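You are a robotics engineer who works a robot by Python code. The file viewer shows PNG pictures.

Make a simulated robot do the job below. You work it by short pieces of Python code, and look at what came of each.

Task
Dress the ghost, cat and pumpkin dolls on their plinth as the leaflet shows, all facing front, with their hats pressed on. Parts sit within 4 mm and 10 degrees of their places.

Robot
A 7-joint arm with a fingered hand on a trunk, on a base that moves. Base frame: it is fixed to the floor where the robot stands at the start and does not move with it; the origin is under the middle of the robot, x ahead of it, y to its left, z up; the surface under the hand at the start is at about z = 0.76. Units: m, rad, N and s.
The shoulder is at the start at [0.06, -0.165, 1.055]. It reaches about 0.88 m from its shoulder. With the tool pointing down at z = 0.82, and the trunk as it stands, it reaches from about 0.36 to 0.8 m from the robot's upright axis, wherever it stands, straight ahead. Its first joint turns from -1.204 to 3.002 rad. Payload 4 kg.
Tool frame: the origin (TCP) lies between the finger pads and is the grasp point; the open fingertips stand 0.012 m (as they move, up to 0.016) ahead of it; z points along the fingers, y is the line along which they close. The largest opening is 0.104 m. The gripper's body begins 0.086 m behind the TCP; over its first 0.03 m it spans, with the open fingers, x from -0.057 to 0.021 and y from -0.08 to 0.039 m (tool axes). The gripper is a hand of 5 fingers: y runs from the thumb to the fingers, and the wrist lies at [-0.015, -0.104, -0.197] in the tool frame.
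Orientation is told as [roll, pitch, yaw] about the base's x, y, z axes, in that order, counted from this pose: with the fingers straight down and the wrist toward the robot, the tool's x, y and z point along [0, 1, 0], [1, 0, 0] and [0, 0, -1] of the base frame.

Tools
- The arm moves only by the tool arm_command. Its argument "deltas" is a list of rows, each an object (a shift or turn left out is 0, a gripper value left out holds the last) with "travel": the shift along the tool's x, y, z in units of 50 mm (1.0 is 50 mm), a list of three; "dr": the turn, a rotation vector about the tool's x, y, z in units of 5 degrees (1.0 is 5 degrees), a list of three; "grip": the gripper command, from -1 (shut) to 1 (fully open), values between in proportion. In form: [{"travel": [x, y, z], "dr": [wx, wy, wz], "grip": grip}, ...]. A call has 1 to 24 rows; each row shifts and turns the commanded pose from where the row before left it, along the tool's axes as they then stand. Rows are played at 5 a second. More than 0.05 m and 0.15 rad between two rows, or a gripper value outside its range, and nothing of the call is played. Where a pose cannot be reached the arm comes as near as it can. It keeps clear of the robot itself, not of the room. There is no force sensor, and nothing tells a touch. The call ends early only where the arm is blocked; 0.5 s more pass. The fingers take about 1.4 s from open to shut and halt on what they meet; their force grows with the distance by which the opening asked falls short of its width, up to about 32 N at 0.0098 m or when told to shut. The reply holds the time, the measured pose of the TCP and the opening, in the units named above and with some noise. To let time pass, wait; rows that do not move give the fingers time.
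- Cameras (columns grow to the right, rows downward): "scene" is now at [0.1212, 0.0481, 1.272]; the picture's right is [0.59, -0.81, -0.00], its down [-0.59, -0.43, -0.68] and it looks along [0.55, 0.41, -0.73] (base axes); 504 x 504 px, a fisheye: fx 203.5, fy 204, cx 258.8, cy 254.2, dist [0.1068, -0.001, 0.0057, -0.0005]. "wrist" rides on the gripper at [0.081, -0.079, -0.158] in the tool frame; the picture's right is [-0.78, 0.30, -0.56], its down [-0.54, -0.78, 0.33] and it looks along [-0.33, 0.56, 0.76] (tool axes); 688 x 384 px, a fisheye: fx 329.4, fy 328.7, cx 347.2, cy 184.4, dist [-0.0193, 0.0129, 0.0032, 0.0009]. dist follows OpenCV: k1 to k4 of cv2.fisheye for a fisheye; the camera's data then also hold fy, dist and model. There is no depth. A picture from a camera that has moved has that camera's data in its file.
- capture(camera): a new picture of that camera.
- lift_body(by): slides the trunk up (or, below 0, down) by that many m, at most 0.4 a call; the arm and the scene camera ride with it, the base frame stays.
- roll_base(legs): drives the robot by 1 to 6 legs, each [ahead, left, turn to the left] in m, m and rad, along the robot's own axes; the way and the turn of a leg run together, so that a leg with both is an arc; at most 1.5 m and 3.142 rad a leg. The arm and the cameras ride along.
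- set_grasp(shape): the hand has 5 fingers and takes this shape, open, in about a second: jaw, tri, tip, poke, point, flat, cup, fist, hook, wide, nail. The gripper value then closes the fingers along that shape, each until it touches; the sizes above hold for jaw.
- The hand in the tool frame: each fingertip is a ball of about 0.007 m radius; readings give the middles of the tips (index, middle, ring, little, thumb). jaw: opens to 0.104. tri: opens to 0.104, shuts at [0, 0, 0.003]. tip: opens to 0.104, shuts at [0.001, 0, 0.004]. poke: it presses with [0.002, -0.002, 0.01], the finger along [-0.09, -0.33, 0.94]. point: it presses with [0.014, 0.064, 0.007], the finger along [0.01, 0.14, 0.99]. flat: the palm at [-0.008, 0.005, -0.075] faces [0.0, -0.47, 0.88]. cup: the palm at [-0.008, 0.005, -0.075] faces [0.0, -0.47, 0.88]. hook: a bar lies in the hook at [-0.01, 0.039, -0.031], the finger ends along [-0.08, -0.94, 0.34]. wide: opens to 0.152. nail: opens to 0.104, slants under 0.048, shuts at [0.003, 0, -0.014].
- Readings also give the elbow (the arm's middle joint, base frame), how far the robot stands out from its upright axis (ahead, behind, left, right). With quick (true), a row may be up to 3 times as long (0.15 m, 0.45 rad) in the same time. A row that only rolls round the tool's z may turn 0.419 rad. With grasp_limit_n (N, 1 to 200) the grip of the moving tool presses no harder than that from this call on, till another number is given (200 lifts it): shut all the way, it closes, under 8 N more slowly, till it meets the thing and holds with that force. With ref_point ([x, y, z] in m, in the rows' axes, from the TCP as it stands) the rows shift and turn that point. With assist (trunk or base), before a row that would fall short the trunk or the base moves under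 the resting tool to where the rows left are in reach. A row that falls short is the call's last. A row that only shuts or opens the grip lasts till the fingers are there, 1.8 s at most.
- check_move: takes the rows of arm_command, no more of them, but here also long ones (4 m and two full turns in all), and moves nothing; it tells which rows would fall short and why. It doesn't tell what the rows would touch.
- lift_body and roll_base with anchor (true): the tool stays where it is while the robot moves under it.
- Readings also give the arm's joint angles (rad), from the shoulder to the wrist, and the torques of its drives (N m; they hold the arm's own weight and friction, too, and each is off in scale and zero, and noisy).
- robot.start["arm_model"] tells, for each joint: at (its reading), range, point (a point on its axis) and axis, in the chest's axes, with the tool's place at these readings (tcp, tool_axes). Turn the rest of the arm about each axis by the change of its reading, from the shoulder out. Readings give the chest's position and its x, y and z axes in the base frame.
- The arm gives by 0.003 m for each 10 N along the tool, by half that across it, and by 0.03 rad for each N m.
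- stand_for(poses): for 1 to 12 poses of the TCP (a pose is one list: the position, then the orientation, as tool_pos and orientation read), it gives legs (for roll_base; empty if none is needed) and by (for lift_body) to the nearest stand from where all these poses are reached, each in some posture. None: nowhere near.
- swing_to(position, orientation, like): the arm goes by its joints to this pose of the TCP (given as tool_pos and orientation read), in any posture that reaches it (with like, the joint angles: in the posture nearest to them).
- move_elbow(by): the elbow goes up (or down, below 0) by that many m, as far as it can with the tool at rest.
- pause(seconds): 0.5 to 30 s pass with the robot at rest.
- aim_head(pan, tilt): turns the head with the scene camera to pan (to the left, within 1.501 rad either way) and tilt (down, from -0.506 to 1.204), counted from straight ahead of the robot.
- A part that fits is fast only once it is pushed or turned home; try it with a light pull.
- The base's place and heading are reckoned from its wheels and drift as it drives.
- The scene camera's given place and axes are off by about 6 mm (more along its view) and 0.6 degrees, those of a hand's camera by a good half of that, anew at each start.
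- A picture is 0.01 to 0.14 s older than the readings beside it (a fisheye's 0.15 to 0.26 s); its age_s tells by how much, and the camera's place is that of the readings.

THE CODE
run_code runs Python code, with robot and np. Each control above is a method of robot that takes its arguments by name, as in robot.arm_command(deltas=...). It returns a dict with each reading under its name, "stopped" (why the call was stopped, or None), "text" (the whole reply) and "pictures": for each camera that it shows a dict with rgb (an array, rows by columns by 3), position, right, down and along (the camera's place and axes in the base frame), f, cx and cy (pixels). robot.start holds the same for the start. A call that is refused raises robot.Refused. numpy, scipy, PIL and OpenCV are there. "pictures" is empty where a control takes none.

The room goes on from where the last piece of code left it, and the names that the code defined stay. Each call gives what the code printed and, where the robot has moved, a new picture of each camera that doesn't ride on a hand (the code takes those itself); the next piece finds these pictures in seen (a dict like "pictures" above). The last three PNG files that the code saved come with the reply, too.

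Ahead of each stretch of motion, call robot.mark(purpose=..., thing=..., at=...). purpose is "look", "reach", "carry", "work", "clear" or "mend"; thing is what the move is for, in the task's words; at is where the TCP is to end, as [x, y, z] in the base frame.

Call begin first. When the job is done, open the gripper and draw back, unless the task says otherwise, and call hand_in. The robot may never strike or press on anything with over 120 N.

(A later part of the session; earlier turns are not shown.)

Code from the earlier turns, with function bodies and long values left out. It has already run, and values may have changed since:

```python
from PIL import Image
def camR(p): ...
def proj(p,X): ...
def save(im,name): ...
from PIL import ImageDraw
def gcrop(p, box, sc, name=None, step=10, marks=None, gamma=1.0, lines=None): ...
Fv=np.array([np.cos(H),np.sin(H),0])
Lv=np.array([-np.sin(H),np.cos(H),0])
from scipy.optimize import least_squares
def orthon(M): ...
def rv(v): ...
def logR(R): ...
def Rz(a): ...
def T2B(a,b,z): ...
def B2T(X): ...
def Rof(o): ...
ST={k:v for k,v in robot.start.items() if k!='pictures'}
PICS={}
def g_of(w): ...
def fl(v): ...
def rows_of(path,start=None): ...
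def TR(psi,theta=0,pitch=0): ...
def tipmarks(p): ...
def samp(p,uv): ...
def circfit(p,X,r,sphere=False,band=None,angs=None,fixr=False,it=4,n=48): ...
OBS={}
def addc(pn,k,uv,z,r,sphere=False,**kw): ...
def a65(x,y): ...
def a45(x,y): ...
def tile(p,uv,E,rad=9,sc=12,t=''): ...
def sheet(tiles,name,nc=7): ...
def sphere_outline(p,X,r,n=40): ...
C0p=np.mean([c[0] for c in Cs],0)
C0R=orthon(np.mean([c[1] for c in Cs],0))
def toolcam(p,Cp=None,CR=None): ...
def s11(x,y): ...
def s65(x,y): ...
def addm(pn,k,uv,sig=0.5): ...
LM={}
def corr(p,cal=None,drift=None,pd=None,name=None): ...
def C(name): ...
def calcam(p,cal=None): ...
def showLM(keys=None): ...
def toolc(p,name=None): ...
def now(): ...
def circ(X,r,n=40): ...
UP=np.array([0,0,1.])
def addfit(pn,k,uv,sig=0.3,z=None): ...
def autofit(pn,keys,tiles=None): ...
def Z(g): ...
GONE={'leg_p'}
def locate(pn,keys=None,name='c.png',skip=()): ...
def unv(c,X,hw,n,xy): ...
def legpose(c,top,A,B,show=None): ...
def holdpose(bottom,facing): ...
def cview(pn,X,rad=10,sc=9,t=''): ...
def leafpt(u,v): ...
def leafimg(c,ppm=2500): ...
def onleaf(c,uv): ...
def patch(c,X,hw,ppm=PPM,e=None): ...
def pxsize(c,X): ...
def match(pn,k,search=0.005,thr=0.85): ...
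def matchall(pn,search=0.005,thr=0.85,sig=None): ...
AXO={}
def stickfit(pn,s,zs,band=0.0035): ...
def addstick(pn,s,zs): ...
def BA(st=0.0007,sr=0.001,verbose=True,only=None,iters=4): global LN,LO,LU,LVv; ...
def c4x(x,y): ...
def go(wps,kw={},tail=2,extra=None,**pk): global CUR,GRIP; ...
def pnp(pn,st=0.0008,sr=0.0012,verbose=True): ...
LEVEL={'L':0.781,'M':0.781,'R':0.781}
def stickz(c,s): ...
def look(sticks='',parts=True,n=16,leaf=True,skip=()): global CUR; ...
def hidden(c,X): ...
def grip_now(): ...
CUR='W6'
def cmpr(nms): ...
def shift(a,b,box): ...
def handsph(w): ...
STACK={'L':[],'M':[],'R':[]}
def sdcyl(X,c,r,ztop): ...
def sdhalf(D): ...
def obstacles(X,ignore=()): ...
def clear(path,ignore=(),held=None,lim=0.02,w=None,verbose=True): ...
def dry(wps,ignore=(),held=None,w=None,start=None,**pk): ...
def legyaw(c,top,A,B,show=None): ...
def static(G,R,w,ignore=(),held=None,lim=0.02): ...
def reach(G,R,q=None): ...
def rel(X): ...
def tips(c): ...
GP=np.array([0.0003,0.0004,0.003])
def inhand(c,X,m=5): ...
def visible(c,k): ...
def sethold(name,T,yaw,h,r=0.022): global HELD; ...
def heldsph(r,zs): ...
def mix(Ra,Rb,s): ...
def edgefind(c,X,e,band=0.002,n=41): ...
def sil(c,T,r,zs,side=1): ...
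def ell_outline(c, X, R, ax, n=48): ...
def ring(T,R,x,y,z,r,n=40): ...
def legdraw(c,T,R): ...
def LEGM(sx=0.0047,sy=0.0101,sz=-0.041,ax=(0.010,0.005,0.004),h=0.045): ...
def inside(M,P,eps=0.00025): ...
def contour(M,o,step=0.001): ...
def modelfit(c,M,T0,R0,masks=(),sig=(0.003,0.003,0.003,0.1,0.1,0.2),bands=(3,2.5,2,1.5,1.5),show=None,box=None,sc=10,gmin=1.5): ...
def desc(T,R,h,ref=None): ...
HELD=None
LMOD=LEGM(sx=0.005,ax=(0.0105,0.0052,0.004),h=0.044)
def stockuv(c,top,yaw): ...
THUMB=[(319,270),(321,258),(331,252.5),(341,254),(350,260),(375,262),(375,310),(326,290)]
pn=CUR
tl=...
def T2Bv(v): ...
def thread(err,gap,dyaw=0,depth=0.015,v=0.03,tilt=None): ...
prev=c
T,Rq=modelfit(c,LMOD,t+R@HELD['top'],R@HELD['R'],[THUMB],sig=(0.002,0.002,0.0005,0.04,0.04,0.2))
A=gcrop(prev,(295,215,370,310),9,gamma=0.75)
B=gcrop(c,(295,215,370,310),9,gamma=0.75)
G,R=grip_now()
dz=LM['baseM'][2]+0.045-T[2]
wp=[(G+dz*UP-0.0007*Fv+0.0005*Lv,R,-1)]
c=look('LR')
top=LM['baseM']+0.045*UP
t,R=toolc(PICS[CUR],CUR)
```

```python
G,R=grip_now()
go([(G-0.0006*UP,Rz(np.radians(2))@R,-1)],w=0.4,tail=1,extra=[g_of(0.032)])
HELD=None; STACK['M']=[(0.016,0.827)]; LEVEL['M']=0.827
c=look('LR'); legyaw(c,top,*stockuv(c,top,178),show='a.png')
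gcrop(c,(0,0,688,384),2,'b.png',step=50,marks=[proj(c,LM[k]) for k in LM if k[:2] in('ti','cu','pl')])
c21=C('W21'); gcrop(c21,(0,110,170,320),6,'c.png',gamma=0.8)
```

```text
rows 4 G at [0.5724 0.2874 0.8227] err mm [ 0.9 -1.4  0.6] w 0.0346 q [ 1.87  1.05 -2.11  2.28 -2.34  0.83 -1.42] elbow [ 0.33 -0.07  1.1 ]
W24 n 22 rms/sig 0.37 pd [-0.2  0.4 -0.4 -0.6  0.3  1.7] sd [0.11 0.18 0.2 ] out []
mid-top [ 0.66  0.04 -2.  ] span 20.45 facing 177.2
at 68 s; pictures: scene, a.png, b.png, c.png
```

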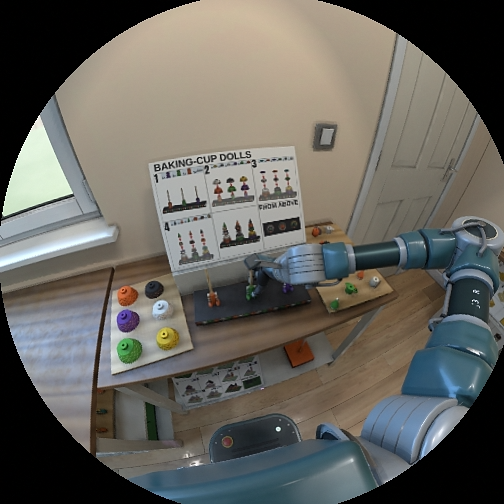

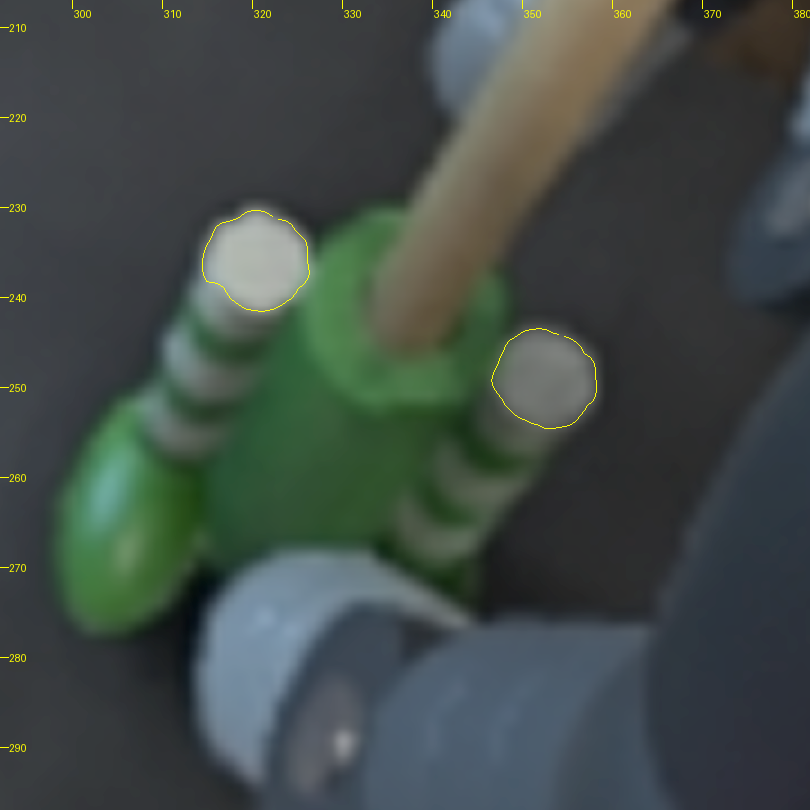

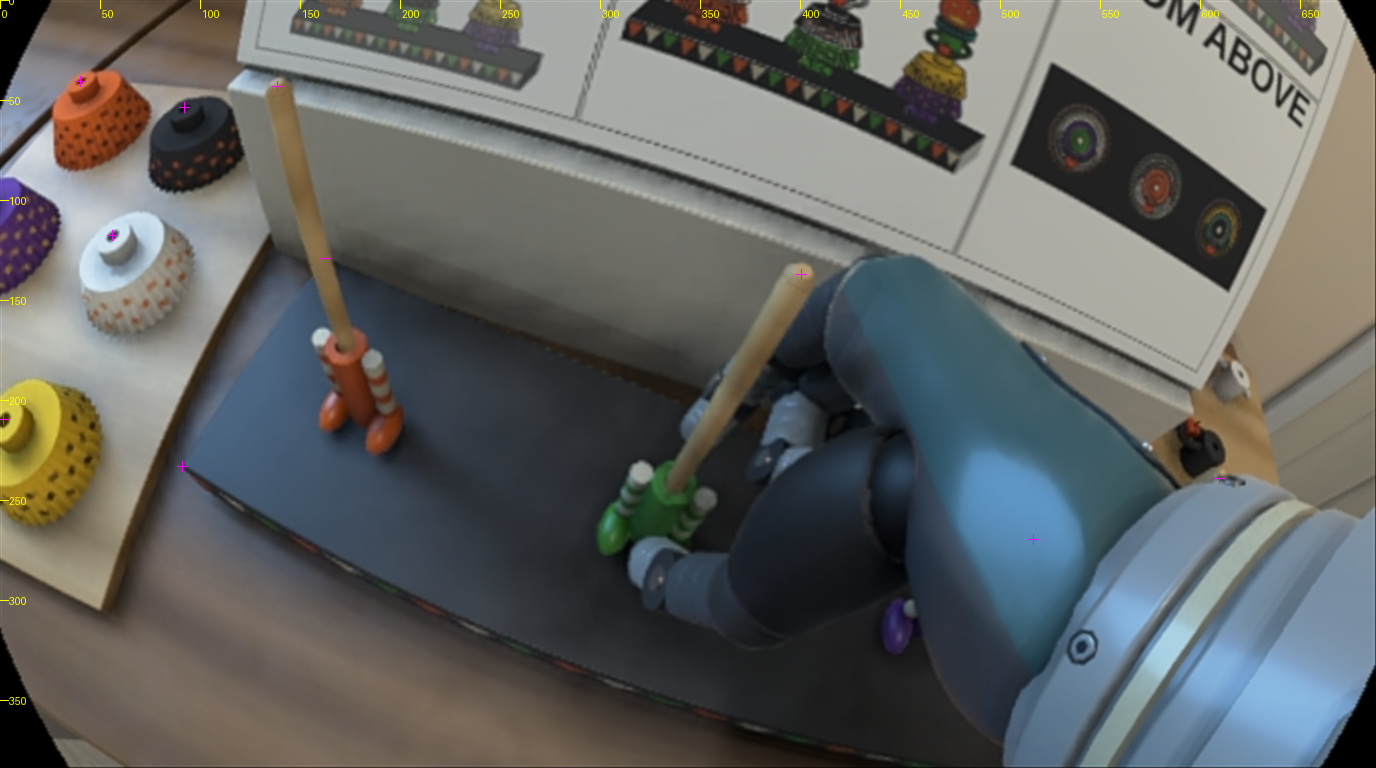

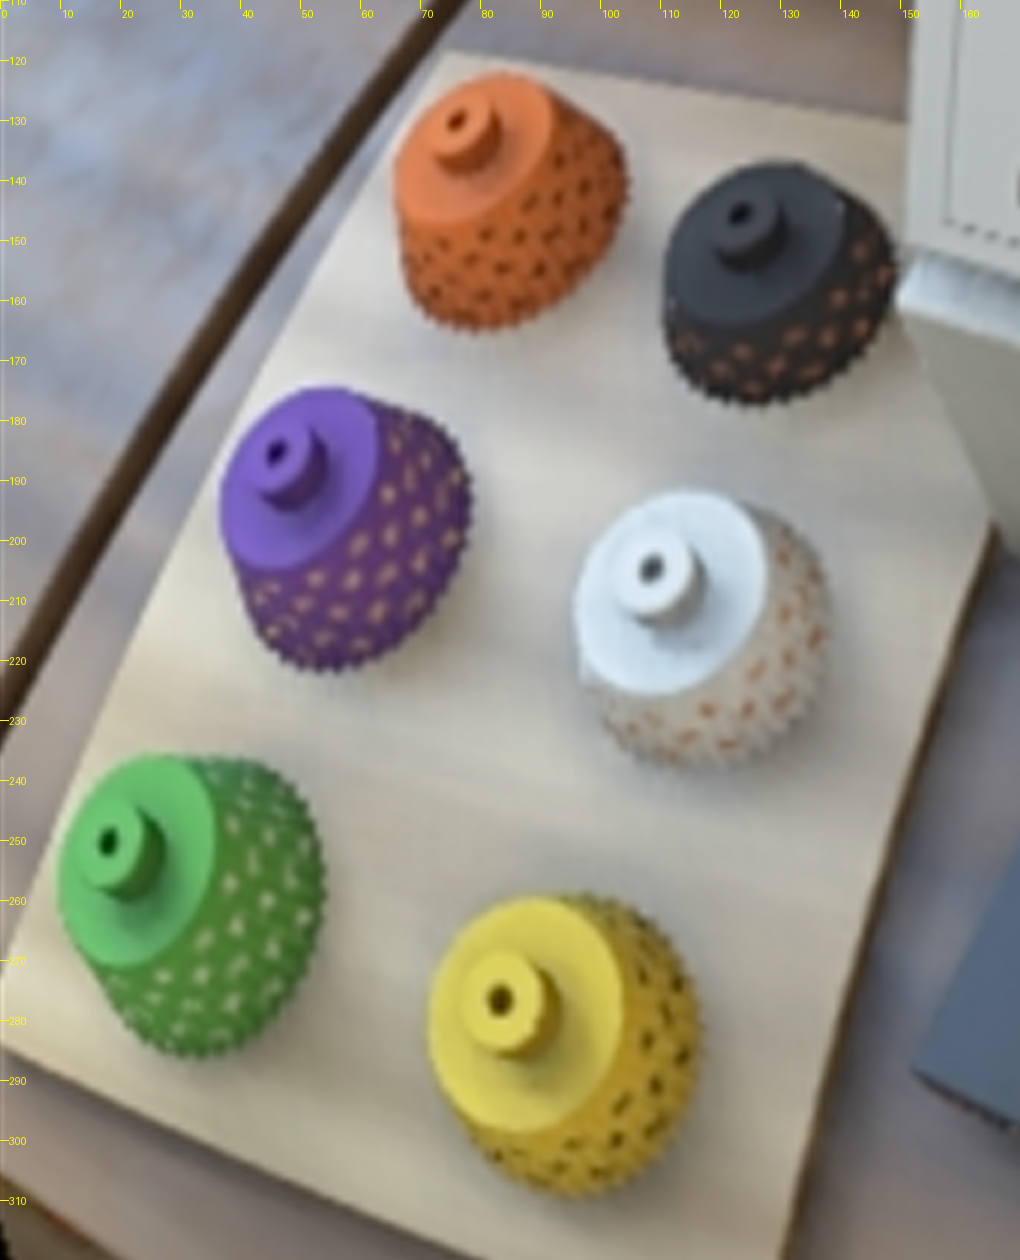

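```python
def CUPM(rh,hh,rt,rb,h): return [('cyl',0,0,-hh,0,rh,rh),('ring',0,0,0,0.0033),('cyl',0,0,-h,-hh,rb,rt)]
def shapefit(obs,MK,p0,sig,bands=(3,2,1.5,1.2)):
    # obs: list of (c,T,R); fits shape parameters by re-generating the contour
    p=np.array(p0,float)
    for band in bands:
        data=[]
        for c,T,R in obs:
            P,Tn=contour(MK(*p),R.T@(c['position']-T)); X=T+P@R.T; uv=proj(c,X); tg=proj(c,X+1e-4*Tn@R.T)-uv; tg/=np.linalg.norm(tg,axis=1)[:,None]+1e-12; nv=np.c_[-tg[:,1],tg[:,0]]
            t=np.linspace(-band,band,25); I=np.mean([samp(c,uv[:,None]+t[None,:,None]*nv[:,None]+s*tg[:,None]) for s in (-0.7,0,0.7)],0); g=np.linalg.norm(np.gradient(I,t,axis=1),axis=2); j=g.argmax(1)
            ok=(j>1)&(j<23)&(g.max(1)>2)&(uv[:,0]>3)&(uv[:,1]>3); data.append((uv+t[j][:,None]*nv)[ok])
        from scipy.spatial import cKDTree
        def f(x):
            r=[]
            for (c,T,R),E in zip(obs,data):
                P,Tn=contour(MK(*x),R.T@(c['position']-T),0.0005); X=T+P@R.T; uv=proj(c,X); tg=proj(c,X+1e-4*Tn@R.T)-uv; tg/=np.linalg.norm(tg,axis=1)[:,None]+1e-12
                j=cKDTree(uv).query(E)[1]; e=((E-uv[j])*np.c_[-tg[j,1],tg[j,0]]).sum(1); r.append(np.abs(e)/(1+e**2)**0.3)
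            return np.r_[np.concatenate(r),(x-p0)/sig]
        p=least_squares(f,p,diff_step=None,x_scale=1e-3,max_nfev=8).x
    return p
def drawm(c,M,T,R,sc=8,box=None):
    P,_=contour(M,R.T@(c['position']-T)); u=proj(c,T+P@R.T); box=box or (u[:,0].min()-5,u[:,1].min()-5,u[:,0].max()+5,u[:,1].max()+5); im=Image.fromarray(gcrop(c,box,sc,gamma=0.8,step=0)); dr=ImageDraw.Draw(im)
    for (x,y) in (u-np.array(box[:2],int))*sc: dr.ellipse([x-1,y-1,x+1,y+1],fill=(0,255,255))
    return np.array(im)
def mosaic(ims,name,W=1400):
    rows=[];cur=[];x=0
    for im in ims:
        if x+im.shape[1]>W and cur: rows.append(cur);cur=[];x=0
        cur.append(im);x+=im.shape[1]
    rows.append(cur); out=np.zeros((sum(max(i.shape[0] for i in r) for r in rows),W,3),np.uint8); y=0
    for r in rows:
        x=0
        for im in r: w=min(im.shape[1],W-x); out[y:y+im.shape[0],x:x+w]=im[:,:w]; x+=w
        y+=max(i.shape[0] for i in r)
    save(out,name)
addm(CUR,'tipM',(398.5,137.5),0.8); addm(CUR,'tipL',(140,42.5),0.8); addstick(CUR,'M',[0.845,0.86,0.875,0.89,0.905])
BA(only=[CUR]); c24=C('W24'); c21=C('W21'); I3=np.eye(3)
lo=[(c21,LM[k],I3) for k in('cup_g','cup_p','cup_o')]+[(c24,LM['cup_o'],I3)]; up=[(c21,LM[k],I3) for k in('cup_y','cup_w','cup_k')]+[(c24,LM[k],I3) for k in('cup_w','cup_k')]
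pl=shapefit(lo,CUPM,np.array([0.009,0.008,0.022,0.034,0.039]),0.003); pu=shapefit(up,CUPM,np.array([0.009,0.008,0.024,0.032,0.032]),0.003); print(pl,pu); showLM(['cup_g','cup_y','tipM','baseM','trayFL'])
mosaic([drawm(c,CUPM(*pl),T,R) for c,T,R in lo]+[drawm(c,CUPM(*pu),T,R) for c,T,R in up],'a.png')
```

```text
cost 217.2 dof 1418 wrist [-0.3  0.1 -2.7  2.3  5.7 -2.8] +- [0.3 0.4 0.8 0.6 0.7 0.9]
scene [-3.5  0.  -1.9 -3.5  9.2 -8.2] drift {0: array([-0.5,  0.1, -3.1])}
W24 29 rms/sig 0.61 [-0.2  0.6 -0.4 -0.4  0.3  0.8] [('tipM', [2.7, 0.3])]
[0.0096 0.0098 0.0237 0.0352 0.0392] [0.0096 0.0099 0.0236 0.032  0.0315]
cup_g [0.4761 0.6501 0.8075] [0.7 1.1 1.3]
cup_y [0.4943 0.5414 0.8001] [0.6 0.7 1.1]
tipM [0.5704 0.2901 0.9245] [0.3 0.3 0.9]
baseM [0.5704 0.2901 0.7826] [0.3 0.3 1.2]
trayFL [0.4601 0.0819 0.7651] [0.7 0.7 1.8]
at 68 s; pictures: none, as the robot has not moved
```

View /workdir/runs/start0/a.png

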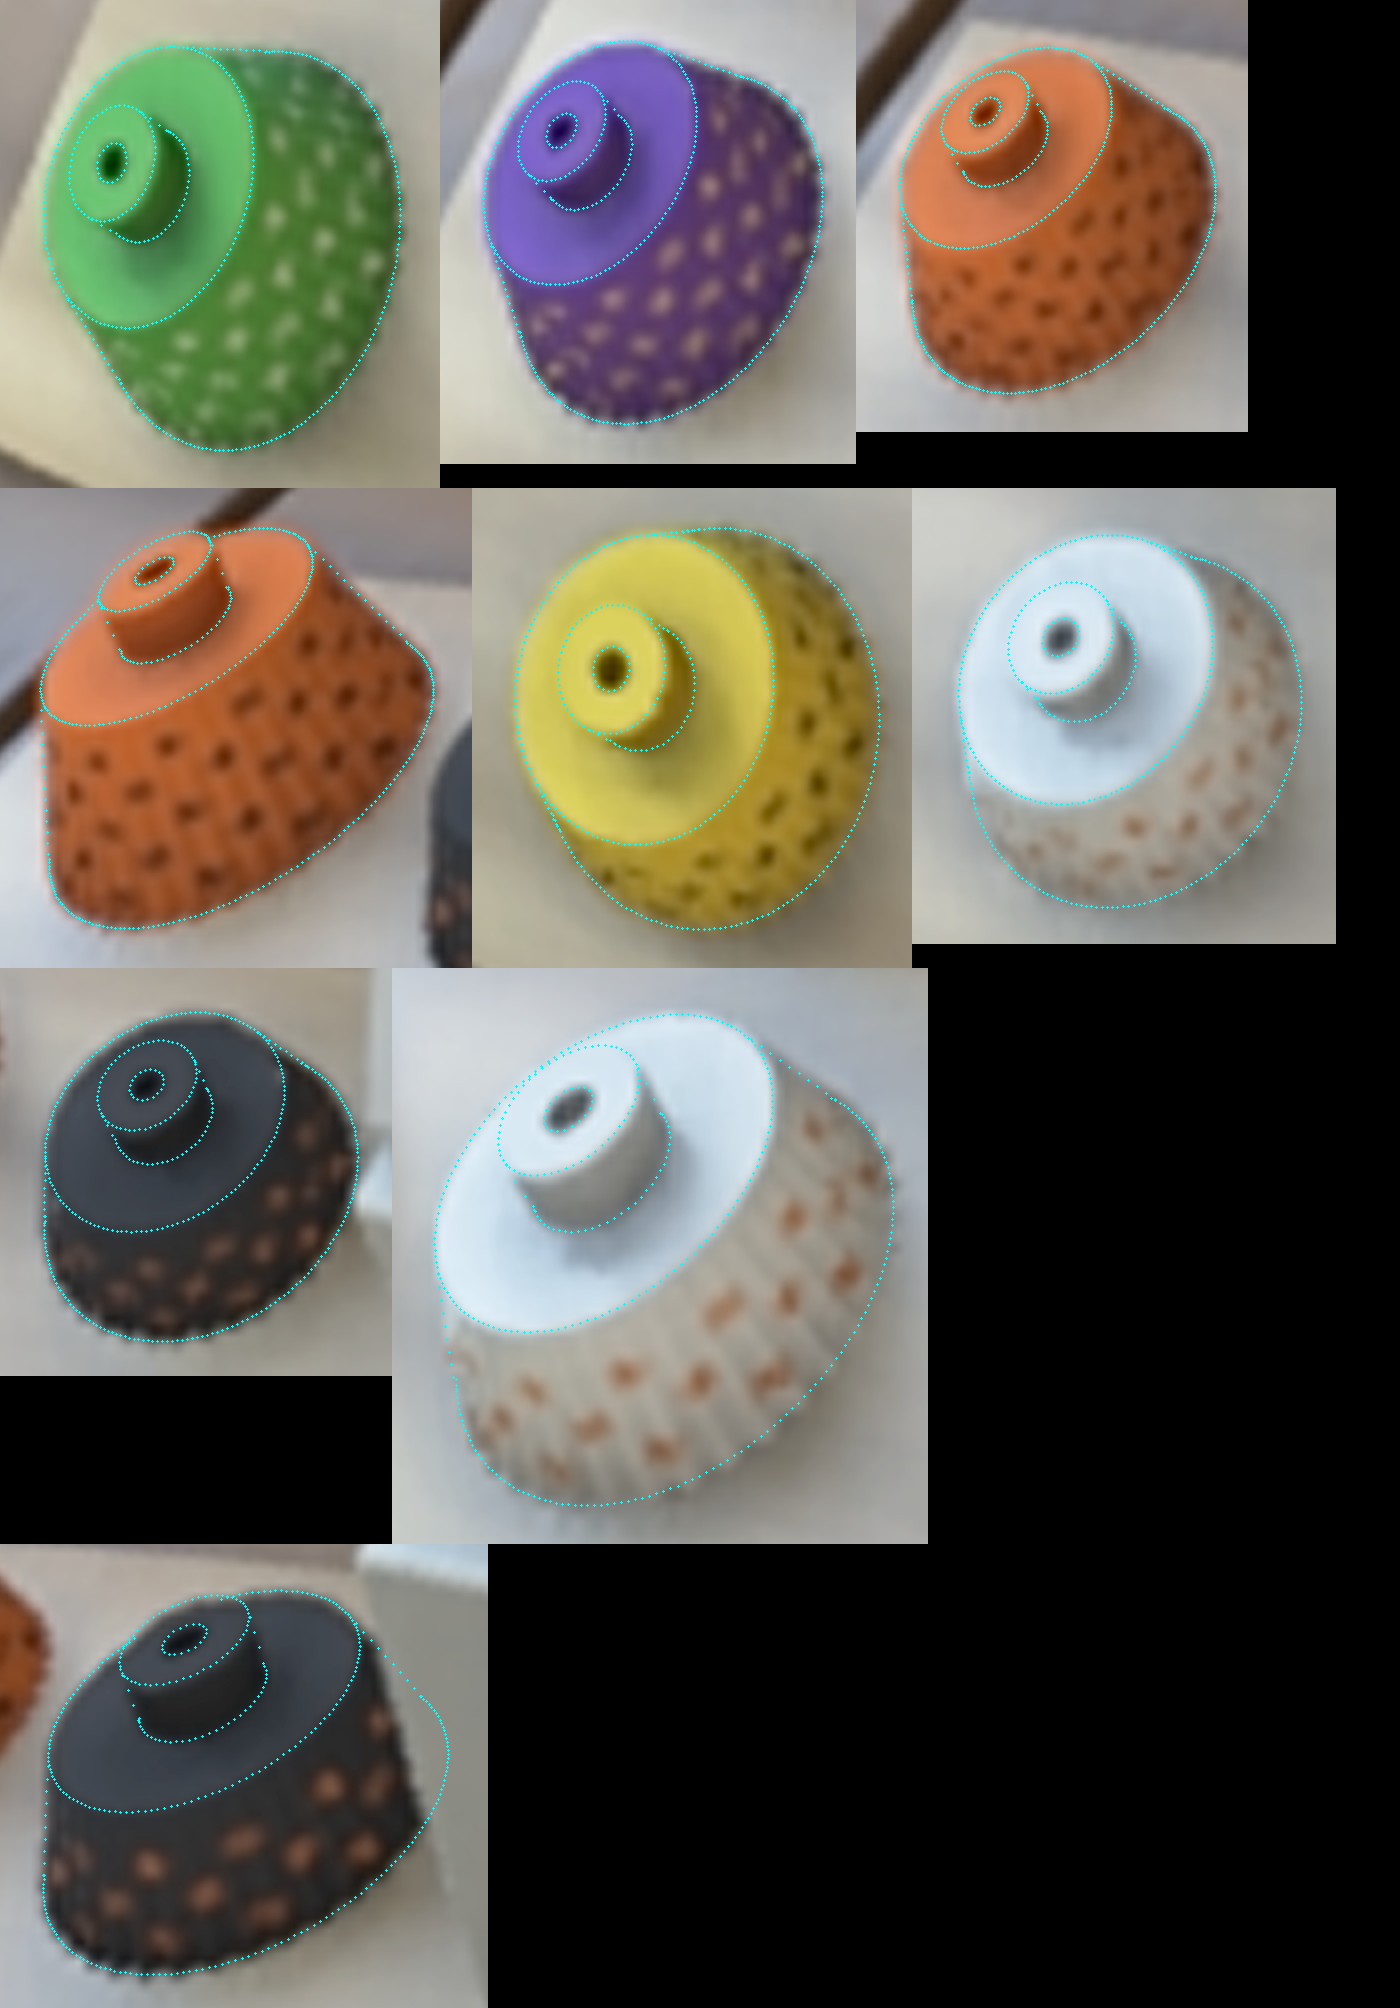

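```python
CUPL=CUPM(0.0096,0.010,0.0237,0.0352,0.0393); CUPU=CUPM(0.0096,0.010,0.0237,0.032,0.0317)
_ob=obstacles
def obstacles(X,ignore=()):
    D=_ob(X,ignore)
    for k in D:
        if k[:3]=='cup': D[k]=np.minimum(sdcyl(X,LM[k],0.036,LM[k][2]-0.025),np.minimum(sdcyl(X,LM[k],0.029,LM[k][2]-0.0105),sdcyl(X,LM[k],0.01,LM[k][2])))
    return D
for k in ['cup_o','cup_g','cup_p','cup_w','cup_k','cup_y']:
    for ps in (-50,-35,-20,0):
        G=LM[k]-0.0023*UP; R=TR(ps,20); print(k,ps,static(G,R,0.036,[k],lim=0.025),*reach(G,R))
for s in 'LMR':
    for ps in (-35,-20): G=LM['base'+s]+0.055*UP; R=TR(ps,20); print(s,ps,static(G,R,0.036,['doll'+s],lim=0.025),*reach(G,R))
```

```text
cup_o -50 {} [ 1.37 -0.34 -1.55  1.05 -2.45  1.74 -0.77] 0.053
cup_o -35 {} [ 1.3  -0.34 -1.45  1.07 -2.61  1.63 -1.05] 0.023
cup_o -20 {} [ 1.62 -0.3  -1.85  1.17 -2.16  1.24 -1.02] 0.0
cup_o 0 {} [ 1.61 -0.18 -1.83  1.25 -2.15  1.   -1.34] 0.0
cup_g -50 {} [ 1.48 -0.34 -1.7   1.65 -2.16  1.95 -0.26] 0.023
cup_g -35 {} [ 1.5  -0.34 -1.73  1.7  -2.24  1.88 -0.44] 0.0
cup_g -20 {} [ 1.73 -0.29 -1.86  1.81 -2.15  1.55 -0.49] 0.0
cup_g 0 {} [ 1.68 -0.14 -1.85  1.91 -2.3   1.35 -0.8 ] 0.0
cup_p -50 {} [ 1.3  -0.34 -1.53  1.37 -2.51  1.95 -0.64] 0.017
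cup_p -35 {} [ 1.64 -0.34 -1.82  1.43 -2.14  1.59 -0.6 ] 0.0
cup_p -20 {} [ 1.68 -0.25 -1.86  1.54 -2.18  1.4  -0.75] 0.0
cup_p 0 {} [ 1.65 -0.11 -1.84  1.63 -2.26  1.18 -1.06] 0.0
cup_w -50 {'box': (17, 0.0, 5), 'table': (24, 0.0, 10)} [ 1.71 -0.15 -1.91  1.64 -2.03  1.65 -0.34] 0.0
cup_w -35 {'box': (14, 0.0, 5), 'leaflet': (22, 0.0, 5), 'table': (24, 0.0, 10)} [ 1.7  -0.05 -1.91  1.76 -2.16  1.53 -0.52] 0.0
cup_w -20 {'box': (16, 0.0, 24), 'leaflet': (21, 0.0, 5), 'table': (24, 0.0, 10)} [ 1.67  0.07 -1.89  1.84 -2.28  1.38 -0.75] 0.0
cup_w 0 {'box': (4, 0.0, 32), 'leaflet': (12, 0.0, 32), 'table': (24, 0.0, 10)} [ 1.61  0.21 -1.84  1.87 -2.36  1.15 -1.12] 0.0
cup_k -50 {'box': (-1, 0.0, 37), 'leaflet': (0, 0.0, 38), 'table': (24, 0.0, 10)} [ 1.64 -0.24 -1.89  1.24 -2.07  1.54 -0.61] 0.0
cup_k -35 {'leaflet': (-11, 0.0, 37), 'box': (-8, 0.0, 38), 'table': (24, 0.0, 10)} [ 1.65 -0.13 -1.89  1.38 -2.16  1.4  -0.77] 0.0
cup_k -20 {'leaflet': (-16, 0.0, 37), 'box': (-12, 0.0, 38), 'table': (24, 0.0, 10)} [ 1.64 -0.03 -1.87  1.47 -2.23  1.23 -0.97] 0.0
cup_k 0 {'leaflet': (-17, 0.0, 54), 'box': (-9, 0.0, 38), 'table': (24, 0.0, 10)} [ 1.6   0.09 -1.83  1.5  -2.23  0.98 -1.33] 0.0
cup_y -50 {'table': (24, 0.0, 10)} [ 1.75 -0.18 -1.91  1.91 -1.94  1.75 -0.06] 0.0
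cup_y -35 {'table': (24, 0.0, 10)} [ 1.74 -0.09 -1.92  2.03 -2.11  1.67 -0.26] 0.0
cup_y -20 {'table': (24, 0.0, 10)} [ 1.71  0.03 -1.91  2.12 -2.27  1.55 -0.49] 0.0
cup_y 0 {'table': (24, 0.0, 10)} [ 1.63  0.21 -1.87  2.17 -2.43  1.35 -0.88] 0.0
L -35 {'stickL': (10, 0.0, 27)} [ 1.78  0.45 -1.89  2.19 -2.23  1.55 -0.61] 0.0
L -20 {'stickL': (10, 0.0, 27), 'stickM': (19, 0.0, 37)} [ 1.71  0.59 -1.83  2.23 -2.33  1.39 -0.91] 0.0
M -35 {'stickM': (10, 0.0, 27)} [ 1.69  0.87 -1.82  2.34 -2.35  1.49 -0.86] 0.0
M -20 {'stickM': (10, 0.0, 27), 'stickR': (19, 0.0, 37)} [ 1.61  0.99 -1.74  2.34 -2.36  1.28 -1.19] 0.0
R -35 {'stickR': (10, 0.0, 27)} [ 1.58  1.27 -1.71  2.36 -2.37  1.3  -1.2 ] 0.0
R -20 {'stickR': (10, 0.0, 27)} [ 1.57  1.36 -1.7   2.31 -2.27  1.05 -1.54] 0.0
at 68 s; pictures: none, as the robot has not moved
```

```python
def approach(k,Gg,Rg,via,w,label,above=0.012,ok=(),v=0.22,minc=6,do=True):
    wp=list(via)+[(Gg+(above+0.04)*UP,Rg,g_of(w)),(Gg+(above+0.02)*UP,Rg,None),(Gg+above*UP,Rg,None)]
    o=dry(wp,blend=0.025,vend=0.2,v=v)
    assert all(x[0]>=minc for kk,x in o.items() if not any(kk.startswith(i) for i in list(ok)+[k])), 'too close'
    if do:
        robot.mark(purpose='reach',thing=label,at=fl(Gg)); go(wp,blend=0.025,vend=0.2,v=v,tail=3)
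G,R=grip_now(); Rg=TR(-20,20); Gg=LM['cup_g']-0.0023*UP
via=[(G-0.035*R[:,2]-0.012*R[:,0]+0.01*UP,R,g_of(0.034)),(T2B(0.53,0.27,0.93),mix(R,Rg,0.4),None),(T2B(0.50,0.36,0.955),Rg,None),(T2B(0.48,0.54,0.94),Rg,None)]
approach('cup_g',Gg,Rg,via,0.036,'green cup',ok=['dollM'])
c=look(); addfit(CUR,'cup_g',proj(c,LM['cup_g'])); sheet(look.tiles,'b.png'); BA(only=[CUR]); c=C(CUR); print(rel(LM['cup_g'])); showLM(['cup_g','cup_y'])
gcrop(c,(200,60,460,340),4,'a.png',gamma=0.8,step=20,lines=tips(c)+[(proj(c,circ(LM['cup_g'],0.0033)),(0,255,255))])
```

```text
clearance mm,row,sphere: {'dollM0': (-1, 0.0, 10), 'stickR': (0, 2.0, 54), 'cup_g': (10, 17.0, 0), 'stickM': (12, 0.0, 10)}
17 rows; every row is in reach
Traceback (most recent call last):
  File "code60", line 10, in <module>
    approach('cup_g',Gg,Rg,via,0.036,'green cup',ok=['dollM'])
    ~~~~~~~~^^^^^^^^^^^^^^^^^^^^^^^^^^^^^^^^^^^^^^^^^^^^^^^^^^
  File "code60", line 5, in approach
    assert all(x[0]>=minc for kk,x in o.items() if not any(kk.startswith(i) for i in list(ok)+[k])), 'too close'
           ~~~^^^^^^^^^^^^^^^^^^^^^^^^^^^^^^^^^^^^^^^^^^^^^^^^^^^^^^^^^^^^^^^^^^^^^^^^^^^^^^^^^^^^^
AssertionError: too close
at 68 s; pictures: scene
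```

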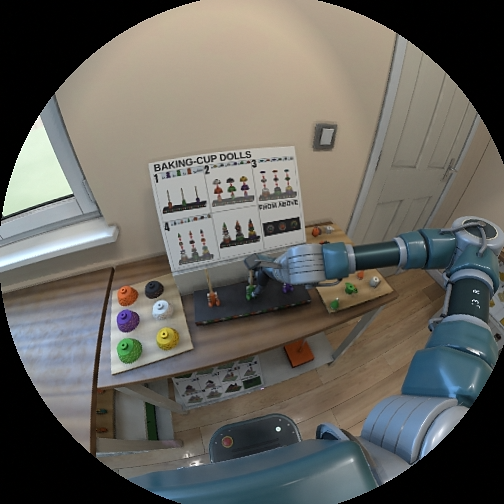

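```python
def rise(z=0.952,w=0.034):
    G,R=grip_now(); return (np.r_[G[:2],z],R,g_of(w))
G,R=grip_now()
via=[rise(0.96),(T2B(0.53,0.38,0.965),Rg,None),(T2B(0.485,0.56,0.94),Rg,None)]
approach('cup_g',Gg,Rg,via,0.036,'green cup',ok=['dollM'])
c=look(); addfit(CUR,'cup_g',proj(c,LM['cup_g'])); BA(only=[CUR]); c=C(CUR); print(rel(LM['cup_g'])); showLM(['cup_g','cup_y'])
gcrop(c,(200,60,460,340),4,'a.png',gamma=0.8,step=20,lines=tips(c)+[(proj(c,circ(LM['cup_g'],0.0033)),(0,255,255))]); sheet(look.tiles,'b.png')
```

```text
clearance mm,row,sphere: {'dollM0': (-1, 0.3, 10), 'cup_g': (10, 18.0, 0), 'stickM': (12, 1.0, 10), 'stickR': (15, 0.0, 54)}
18 rows; every row is in reach
rows 21 G at [0.4755 0.6546 0.8168] err mm [-0.6  4.5 -0.4] w 0.0367 q [ 1.55 -0.26 -1.72  1.81 -2.29  1.74 -0.63] elbow [0.48 0.32 1.05]
W25 n 36 rms/sig 0.44 pd [ 0.3 -0.8 -0.2 -1.4 -0.   0.5] sd [0.22 0.2  0.34] out []
cost 225.8 dof 1490 wrist [-0.3  0.1 -2.8  2.2  5.9 -2.7] +- [0.3 0.4 0.8 0.5 0.6 0.8]
scene [-3.2 -0.2 -2.2 -3.9  8.7 -8.1] drift {0: array([-0.5,  0.1, -3.2])}
W25 36 rms/sig 0.30 [-0.  -0.3 -0.1 -1.  -0.1  0.4] []
[-3.1  1.9 -9.6]
cup_g [0.4761 0.6506 0.8072] [0.5 0.5 1. ]
cup_y [0.4944 0.5419 0.7996] [0.5 0.6 1. ]
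at 73 s; pictures: scene, a.png, b.png
```

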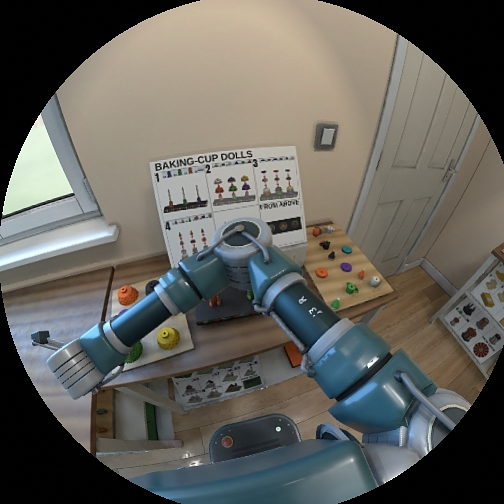

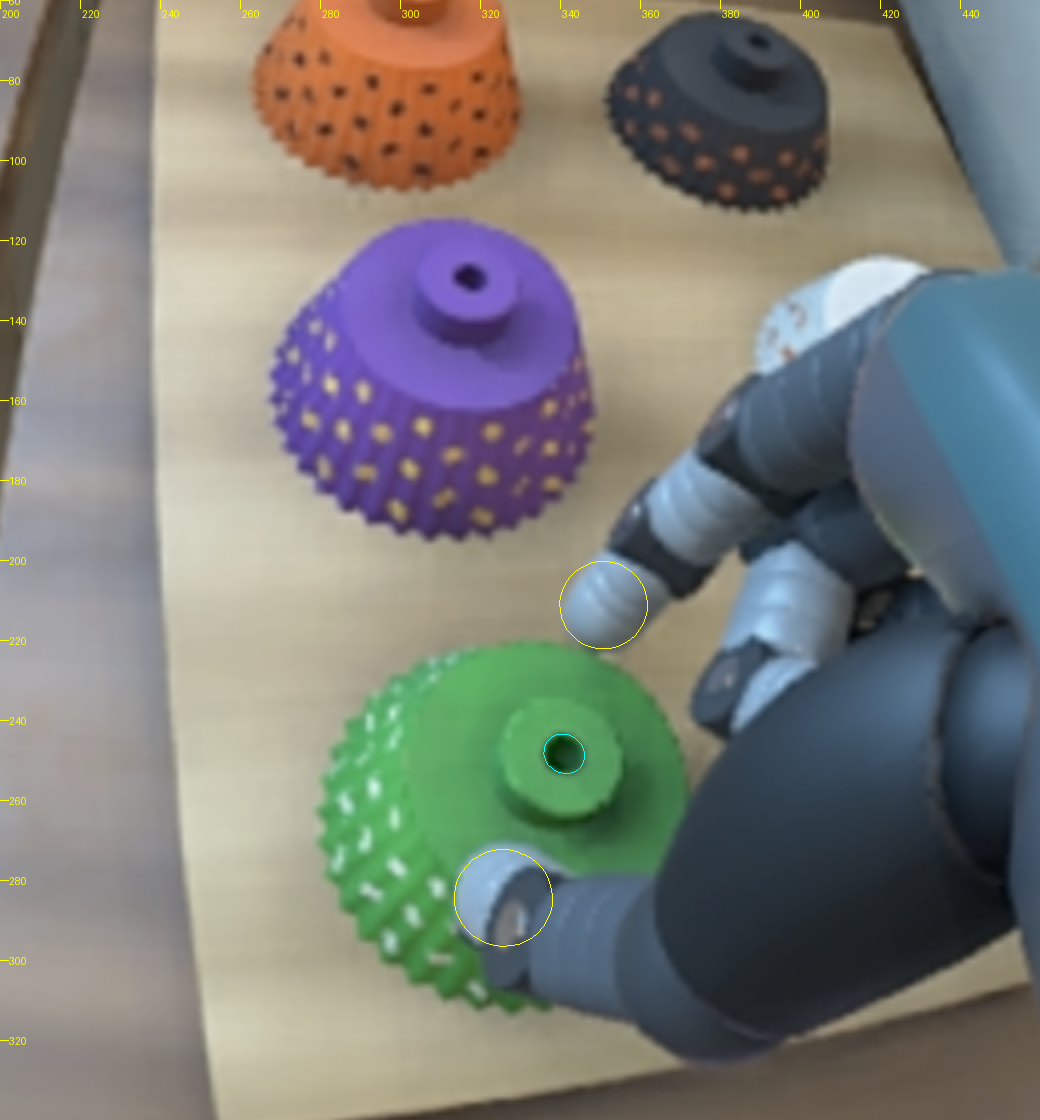

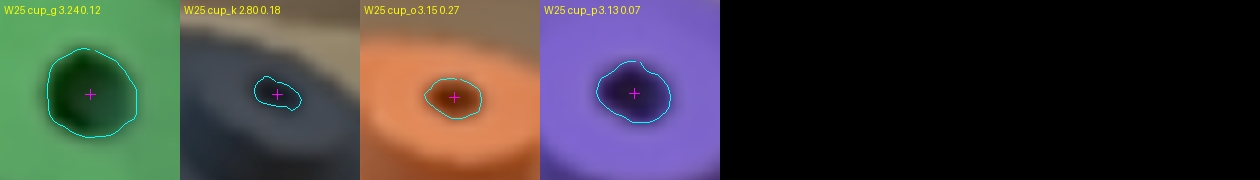

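```python
def pinch(Gg,w,force=4,R=None):
    G,R0=grip_now(); R=R0 if R is None else R; h=G[2]-Gg[2]
    wp=[(Gg+0.45*h*UP,R,g_of(w)),(Gg,R,None)] if h>0.004 else [(Gg,R,g_of(w))]
    go(wp,v=0.04,blend=0.003,extra=[-1],tail=1,kw={'grasp_limit_n':force})
def handmask(c,pad=0.0008):
    # outline masks of thumb and index from the finger readings
    ft=np.array(c['st']['fingertips']); w=ft[0,1]-ft[4,1]-0.0145+0.002; S=handsph(w); ct=calcam(c); M=[]
    for i in list(range(10,21))+list(range(1,10)): M.append(sphere_outline(ct,S[i,:3],S[i,3]+pad,24))
    return M
pinch(LM['cup_g']-0.0026*UP,0.031)
GONE.add('cup_g'); c=look(); print(rel(LM['cup_g']),ST['fingertips'][0],ST['fingertips'][4])
T,Rq=modelfit(c,CUPL,LM['cup_g'],I3,handmask(c),sig=(0.002,0.002,0.001,0.04,0.04,0.001),show='a.png',sc=8); desc(T,Rq,0.012,LM['cup_g'])
```

```text
rows 4 G at [0.476  0.6486 0.8074] err mm [-0.2 -2.1  2.8] w 0.0341 q [ 1.48 -0.24 -1.71  1.82 -2.37  1.77 -0.65] elbow [0.48 0.32 1.02]
W26 n 30 rms/sig 0.29 pd [-0.4  0.  -0.7 -1.  -0.1 -0.5] sd [0.27 0.24 0.35] out []
[ 2.2 -0.2  0.5] [0.0003, 0.0221, 0.0038] [-0.0007, -0.0224, 0.0017]
top [0.4753 0.6511 0.8083] tilt(a,b) [-0.8  0.9] facing 346.7 rms 0.48 | top-ref [-0.9  0.5  1.1] bottom-ref [ -0.7   0.3 -10.9]
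at 74 s; pictures: scene, a.png
```

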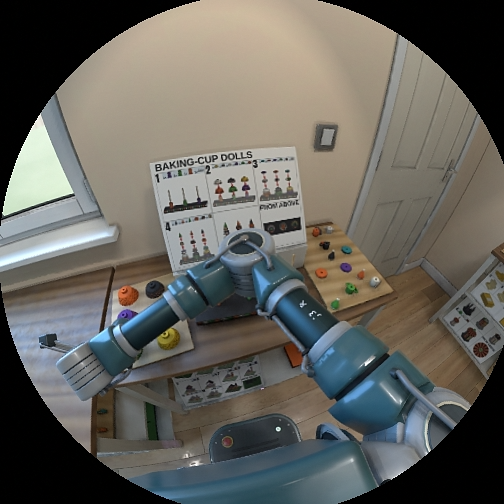

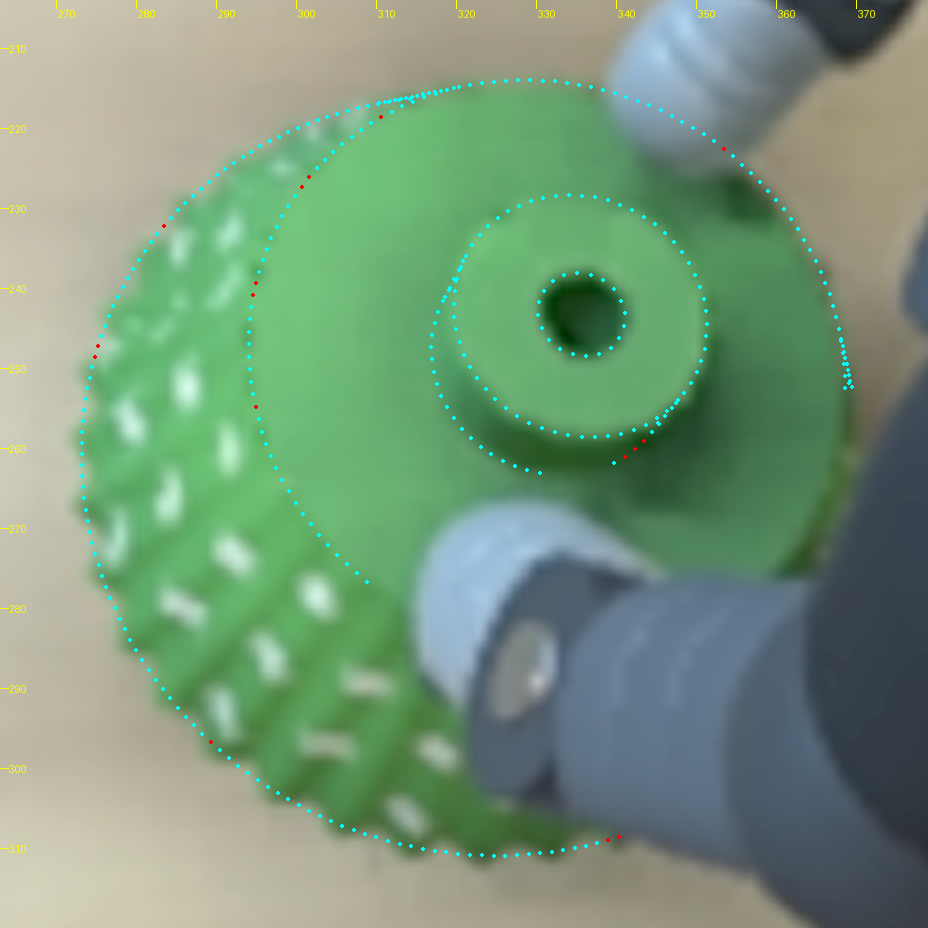

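```python
Ws=[n for n in PICS if PICS[n]['cam']=='wrist']
Cs=[(Rof(PICS[n]['st']['orientation']).T@(PICS[n]['position']-PICS[n]['st']['tool_pos']),Rof(PICS[n]['st']['orientation']).T@camR(PICS[n])) for n in Ws]
A=np.array([c_[0] for c_ in Cs]); print(A.mean(0),A.std(0),C0p); Rm=orthon(np.mean([c_[1] for c_ in Cs],0)); print(logR(Rm@C0R.T)*1e3, np.std([logR(c_[1]@Rm.T) for c_ in Cs],0)*1e3)
cmpr(Ws[-8:])
print(PICS['W25']['st']['joint torques'],ST['joint torques'],PICS['W25']['st']['clock'],ST['clock'])
print([ (n,PICS[n]['st']['width'],PICS[n]['st']['fingertips'][0],PICS[n]['st']['fingertips'][4]) for n in ('W4c','W16','W19','W24','W25','W26')])
```

```text
[ 0.0801 -0.0776 -0.1581] [0.0007 0.0009 0.0009] [ 0.0807 -0.0779 -0.1572]
[1.0995 0.3642 0.3905] [1.4775 1.6449 1.3036]
W19 true [0.7643 0.0428 0.8211] reading-true [-0.8  0.6 -0.9] [-1.8  0.8 -1.2] camdata-true [ 0.  -0.6  0.4] fk-true [-3.3  2.6  2.1]
W20 true [0.7637 0.0425 0.8106] reading-true [-0.4  0.9 -0.1] [-1.5  1.   0.9] camdata-true [-0.5 -0.5  0.4] fk-true [-3.   1.5  2.7]
W21 true [0.5707 0.2887 0.9729] reading-true [0.8 2.  0.1] [ 1.6 -0.4 -1.1] camdata-true [-0.1  0.1  0.4] fk-true [-2.   2.6  0.8]
W22 true [0.5721 0.287  0.9518] reading-true [ 1.3  2.2 -1.5] [-1.3 -3.7 -1.2] camdata-true [ 0.4  0.9 -0.8] fk-true [-2.8  3.9  0.6]
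W23 true [0.5711 0.2876 0.8253] reading-true [ 0.8  2.4 -0.7] [-1.3 -4.7  1. ] camdata-true [-0.5  0.5  0.8] fk-true [-2.4  2.6  0. ]
W24 true [0.5719 0.2868 0.8249] reading-true [-0.3  0.6 -0.1] [-1.7 -0.5  0.8] camdata-true [ 0.1 -0.7  0.5] fk-true [-1.7  2.1  0.2]
W25 true [0.4746 0.6531 0.8194] reading-true [ 0.1  0.3 -0. ] [1.6 1.6 0.6] camdata-true [0.1 0.4 0. ] fk-true [-1.4  2.1  1.1]
W26 true [0.4748 0.6474 0.8094] reading-true [ 0.2  1.4 -1.4] [-1.9 -0.6 -0.7] camdata-true [0.4 0.1 0.7] fk-true [-0.4  2.3  0.4]
[9.52, 0.32, 7.51, 0.7, -1.03, 0.19, 0.14] [9.08, -0.24, 5.49, 0.63, 0.01, -0.18, -0.13] 73.0 74.3
[('W4c', 0.0309, [0.0004, 0.0228, 0.0037], [0.0, -0.0242, 0.0034]), ('W16', 0.0324, [-0.0006, 0.0236, 0.0034], [-0.0005, -0.0244, 0.0035]), ('W19', 0.0282, [-0.0009, 0.0215, 0.0047], [0.0007, -0.0234, 0.0033]), ('W24', 0.0346, [0.0008, 0.0235, 0.0038], [0.0, -0.0243, 0.0025]), ('W25', 0.0367, [-0.0001, 0.0251, 0.004], [-0.0005, -0.0262, 0.0034]), ('W26', 0.0341, [0.0003, 0.0221, 0.0038], [-0.0007, -0.0224, 0.0017])]
at 74 s; pictures: none, as the robot has not moved
```

```python
oldC0p,oldC0R=C0p.copy(),C0R.copy()
# keep the fingertip direction as fitted, but take the mean distance from all pictures
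C0p=A.mean(0); C0R=Rm
BA(only=[CUR]); c=C(CUR); print(rel(LM['cup_g']))
T,Rq=modelfit(c,CUPL,LM['cup_g'],I3,handmask(c),sig=(0.002,0.002,0.0003,0.005,0.005,0.001)); desc(T,Rq,0.012,LM['cup_g']); print(rel(T))
G,R=grip_now(); G2=np.r_[T[:2],G[2]]
GRIP=g_of(0.033)
robot.mark(purpose='reach',thing='green cup',at=fl(G2))
go([(G+0.002*UP,R,g_of(0.033)),(G2+0.0018*UP,R,g_of(0.031))],v=0.02,blend=0.0005,extra=[-1],tail=1,kw={'grasp_limit_n':7})
c=look(); print(rel(LM['cup_g']),ST['fingertips'][0],ST['fingertips'][4],ST['clock'],ST['joint torques'])
T,Rq=modelfit(c,CUPL,T,I3,handmask(c),sig=(0.002,0.002,0.001,0.04,0.04,0.001),show='a.png',sc=8); desc(T,Rq,0.012,LM['cup_g']); print(rel(T))
```

```text
cost 237.1 dof 1550 wrist [-0.9  0.3 -2.2  2.1  5.9 -2.3] +- [0.3 0.4 0.8 0.5 0.6 0.7]
scene [-3.5  0.1 -1.6 -4.   8.8 -7.7] drift {0: array([-0.4,  0.3, -3.3])}
W26 30 rms/sig 0.26 [-0.3 -0.  -0.5 -0.7 -0.1 -0.3] []
[ 1.9 -0.   0.3]
top [0.4759 0.6513 0.8071] tilt(a,b) [-0.6  0.4] facing 346.7 rms 0.50 | top-ref [-0.6  0.3  0.5] bottom-ref [ -0.5   0.2 -11.5]
[ 2.  -0.7  0.8]
rows 4 G at [0.4761 0.6509 0.8056] err mm [ 0.3 -0.4 -2.6] w 0.0342 q [ 1.45 -0.23 -1.7   1.82 -2.39  1.79 -0.68] elbow [0.48 0.32 1.01]
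W27 n 30 rms/sig 0.28 pd [ 0.5 -0.8  0.4  0.3  0.1  0.6] sd [0.27 0.23 0.35] out []
[ 0.9 -0.3  0.7] [0.0013, 0.0212, 0.0047] [-0.0007, -0.0224, 0.0017] 75.5 [9.01, -2.53, 7.16, 0.59, -0.64, -0.22, 0.07]
top [0.4763 0.6529 0.808 ] tilt(a,b) [-0.9  1.1] facing 346.7 rms 0.48 | top-ref [-0.2  1.9  1.4] bottom-ref [ -0.    1.7 -10.6]
[ 2.6 -1.1  2.1]
at 76 s; pictures: scene, a.png
```

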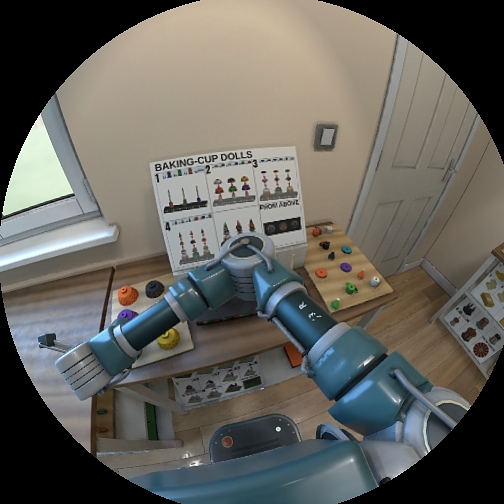

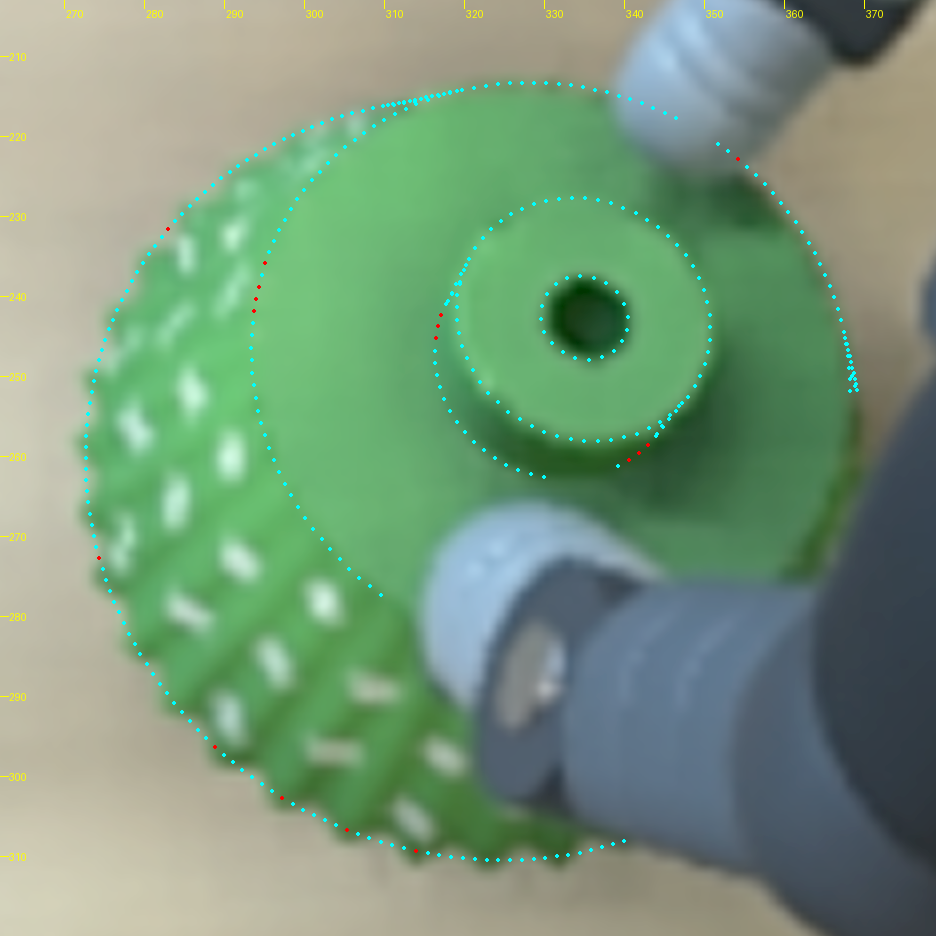

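```python
G,R=grip_now(); GRIP=g_of(0.036); Tprev=T.copy()
robot.mark(purpose='mend',thing='green cup',at=fl(G+0.003*UP))
go([(G+0.003*UP,R,g_of(0.036))],v=0.02,tail=2)
c=look(); print(ST['fingertips'][0],ST['fingertips'][4],ST['clock'],ST['joint torques'])
T,Rq=modelfit(c,CUPL,Tprev,I3,handmask(c),sig=(0.002,0.002,0.002,0.005,0.005,0.001),show='a.png',sc=8); desc(T,Rq,0.012,LM['cup_g']); print(rel(T),rel(LM['cup_g']))
cmpr(['W25','W26','W27',CUR])
gcrop(c,(300,170,400,310),8,'b.png',gamma=0.8,lines=tips(c))
```

```text
rows 3 G at [0.4764 0.6502 0.8081] err mm [-0.   0.1 -0.8] w 0.0349 q [ 1.45 -0.24 -1.69  1.82 -2.38  1.79 -0.68] elbow [0.47 0.32 1.01]
W28 n 31 rms/sig 0.28 pd [-0.1 -0.1 -0.4  1.8  0.7  0.4] sd [0.27 0.24 0.35] out []
[-0.0004, 0.0252, 0.0035] [0.0004, -0.0263, 0.0023] 76.6 [9.74, -1.6, 7.7, 1.25, -0.82, 0.09, 0.16]
top [0.4768 0.6541 0.8082] tilt(a,b) [-0.5  0.7] facing 346.7 rms 0.47 | top-ref [0.4 3.1 1.6] bottom-ref [  0.5   2.9 -10.4]
[ 3.6 -0.7  0.6] [ 0.6  0.  -1. ]
W25 true [0.4749 0.6538 0.8191] reading-true [-0.2 -0.4  0.3] [2.2 2.6 0.5] camdata-true [-0.1  0.5 -0.2] fk-true [-1.7  1.4  1.5]
W26 true [0.475  0.6481 0.8091] reading-true [ 0.   0.6 -1.1] [-1.4  0.4 -0.9] camdata-true [0.3 0.1 0.4] fk-true [-0.6  1.5  0.7]
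W27 true [0.4756 0.649  0.8086] reading-true [1.6 0.4 0.2] [-1.7  2.1  0.4] camdata-true [-0.3  0.8 -0.4] fk-true [-0.8  0.6  1.7]
W28 true [0.4754 0.6494 0.8104] reading-true [ 1.4 -0.3  0.3] [-1.8  0.3 -1.4] camdata-true [ 0.1 -0.3  0.5] fk-true [-1.9  1.1  1.2]
at 77 s; pictures: scene, a.png, b.png
```

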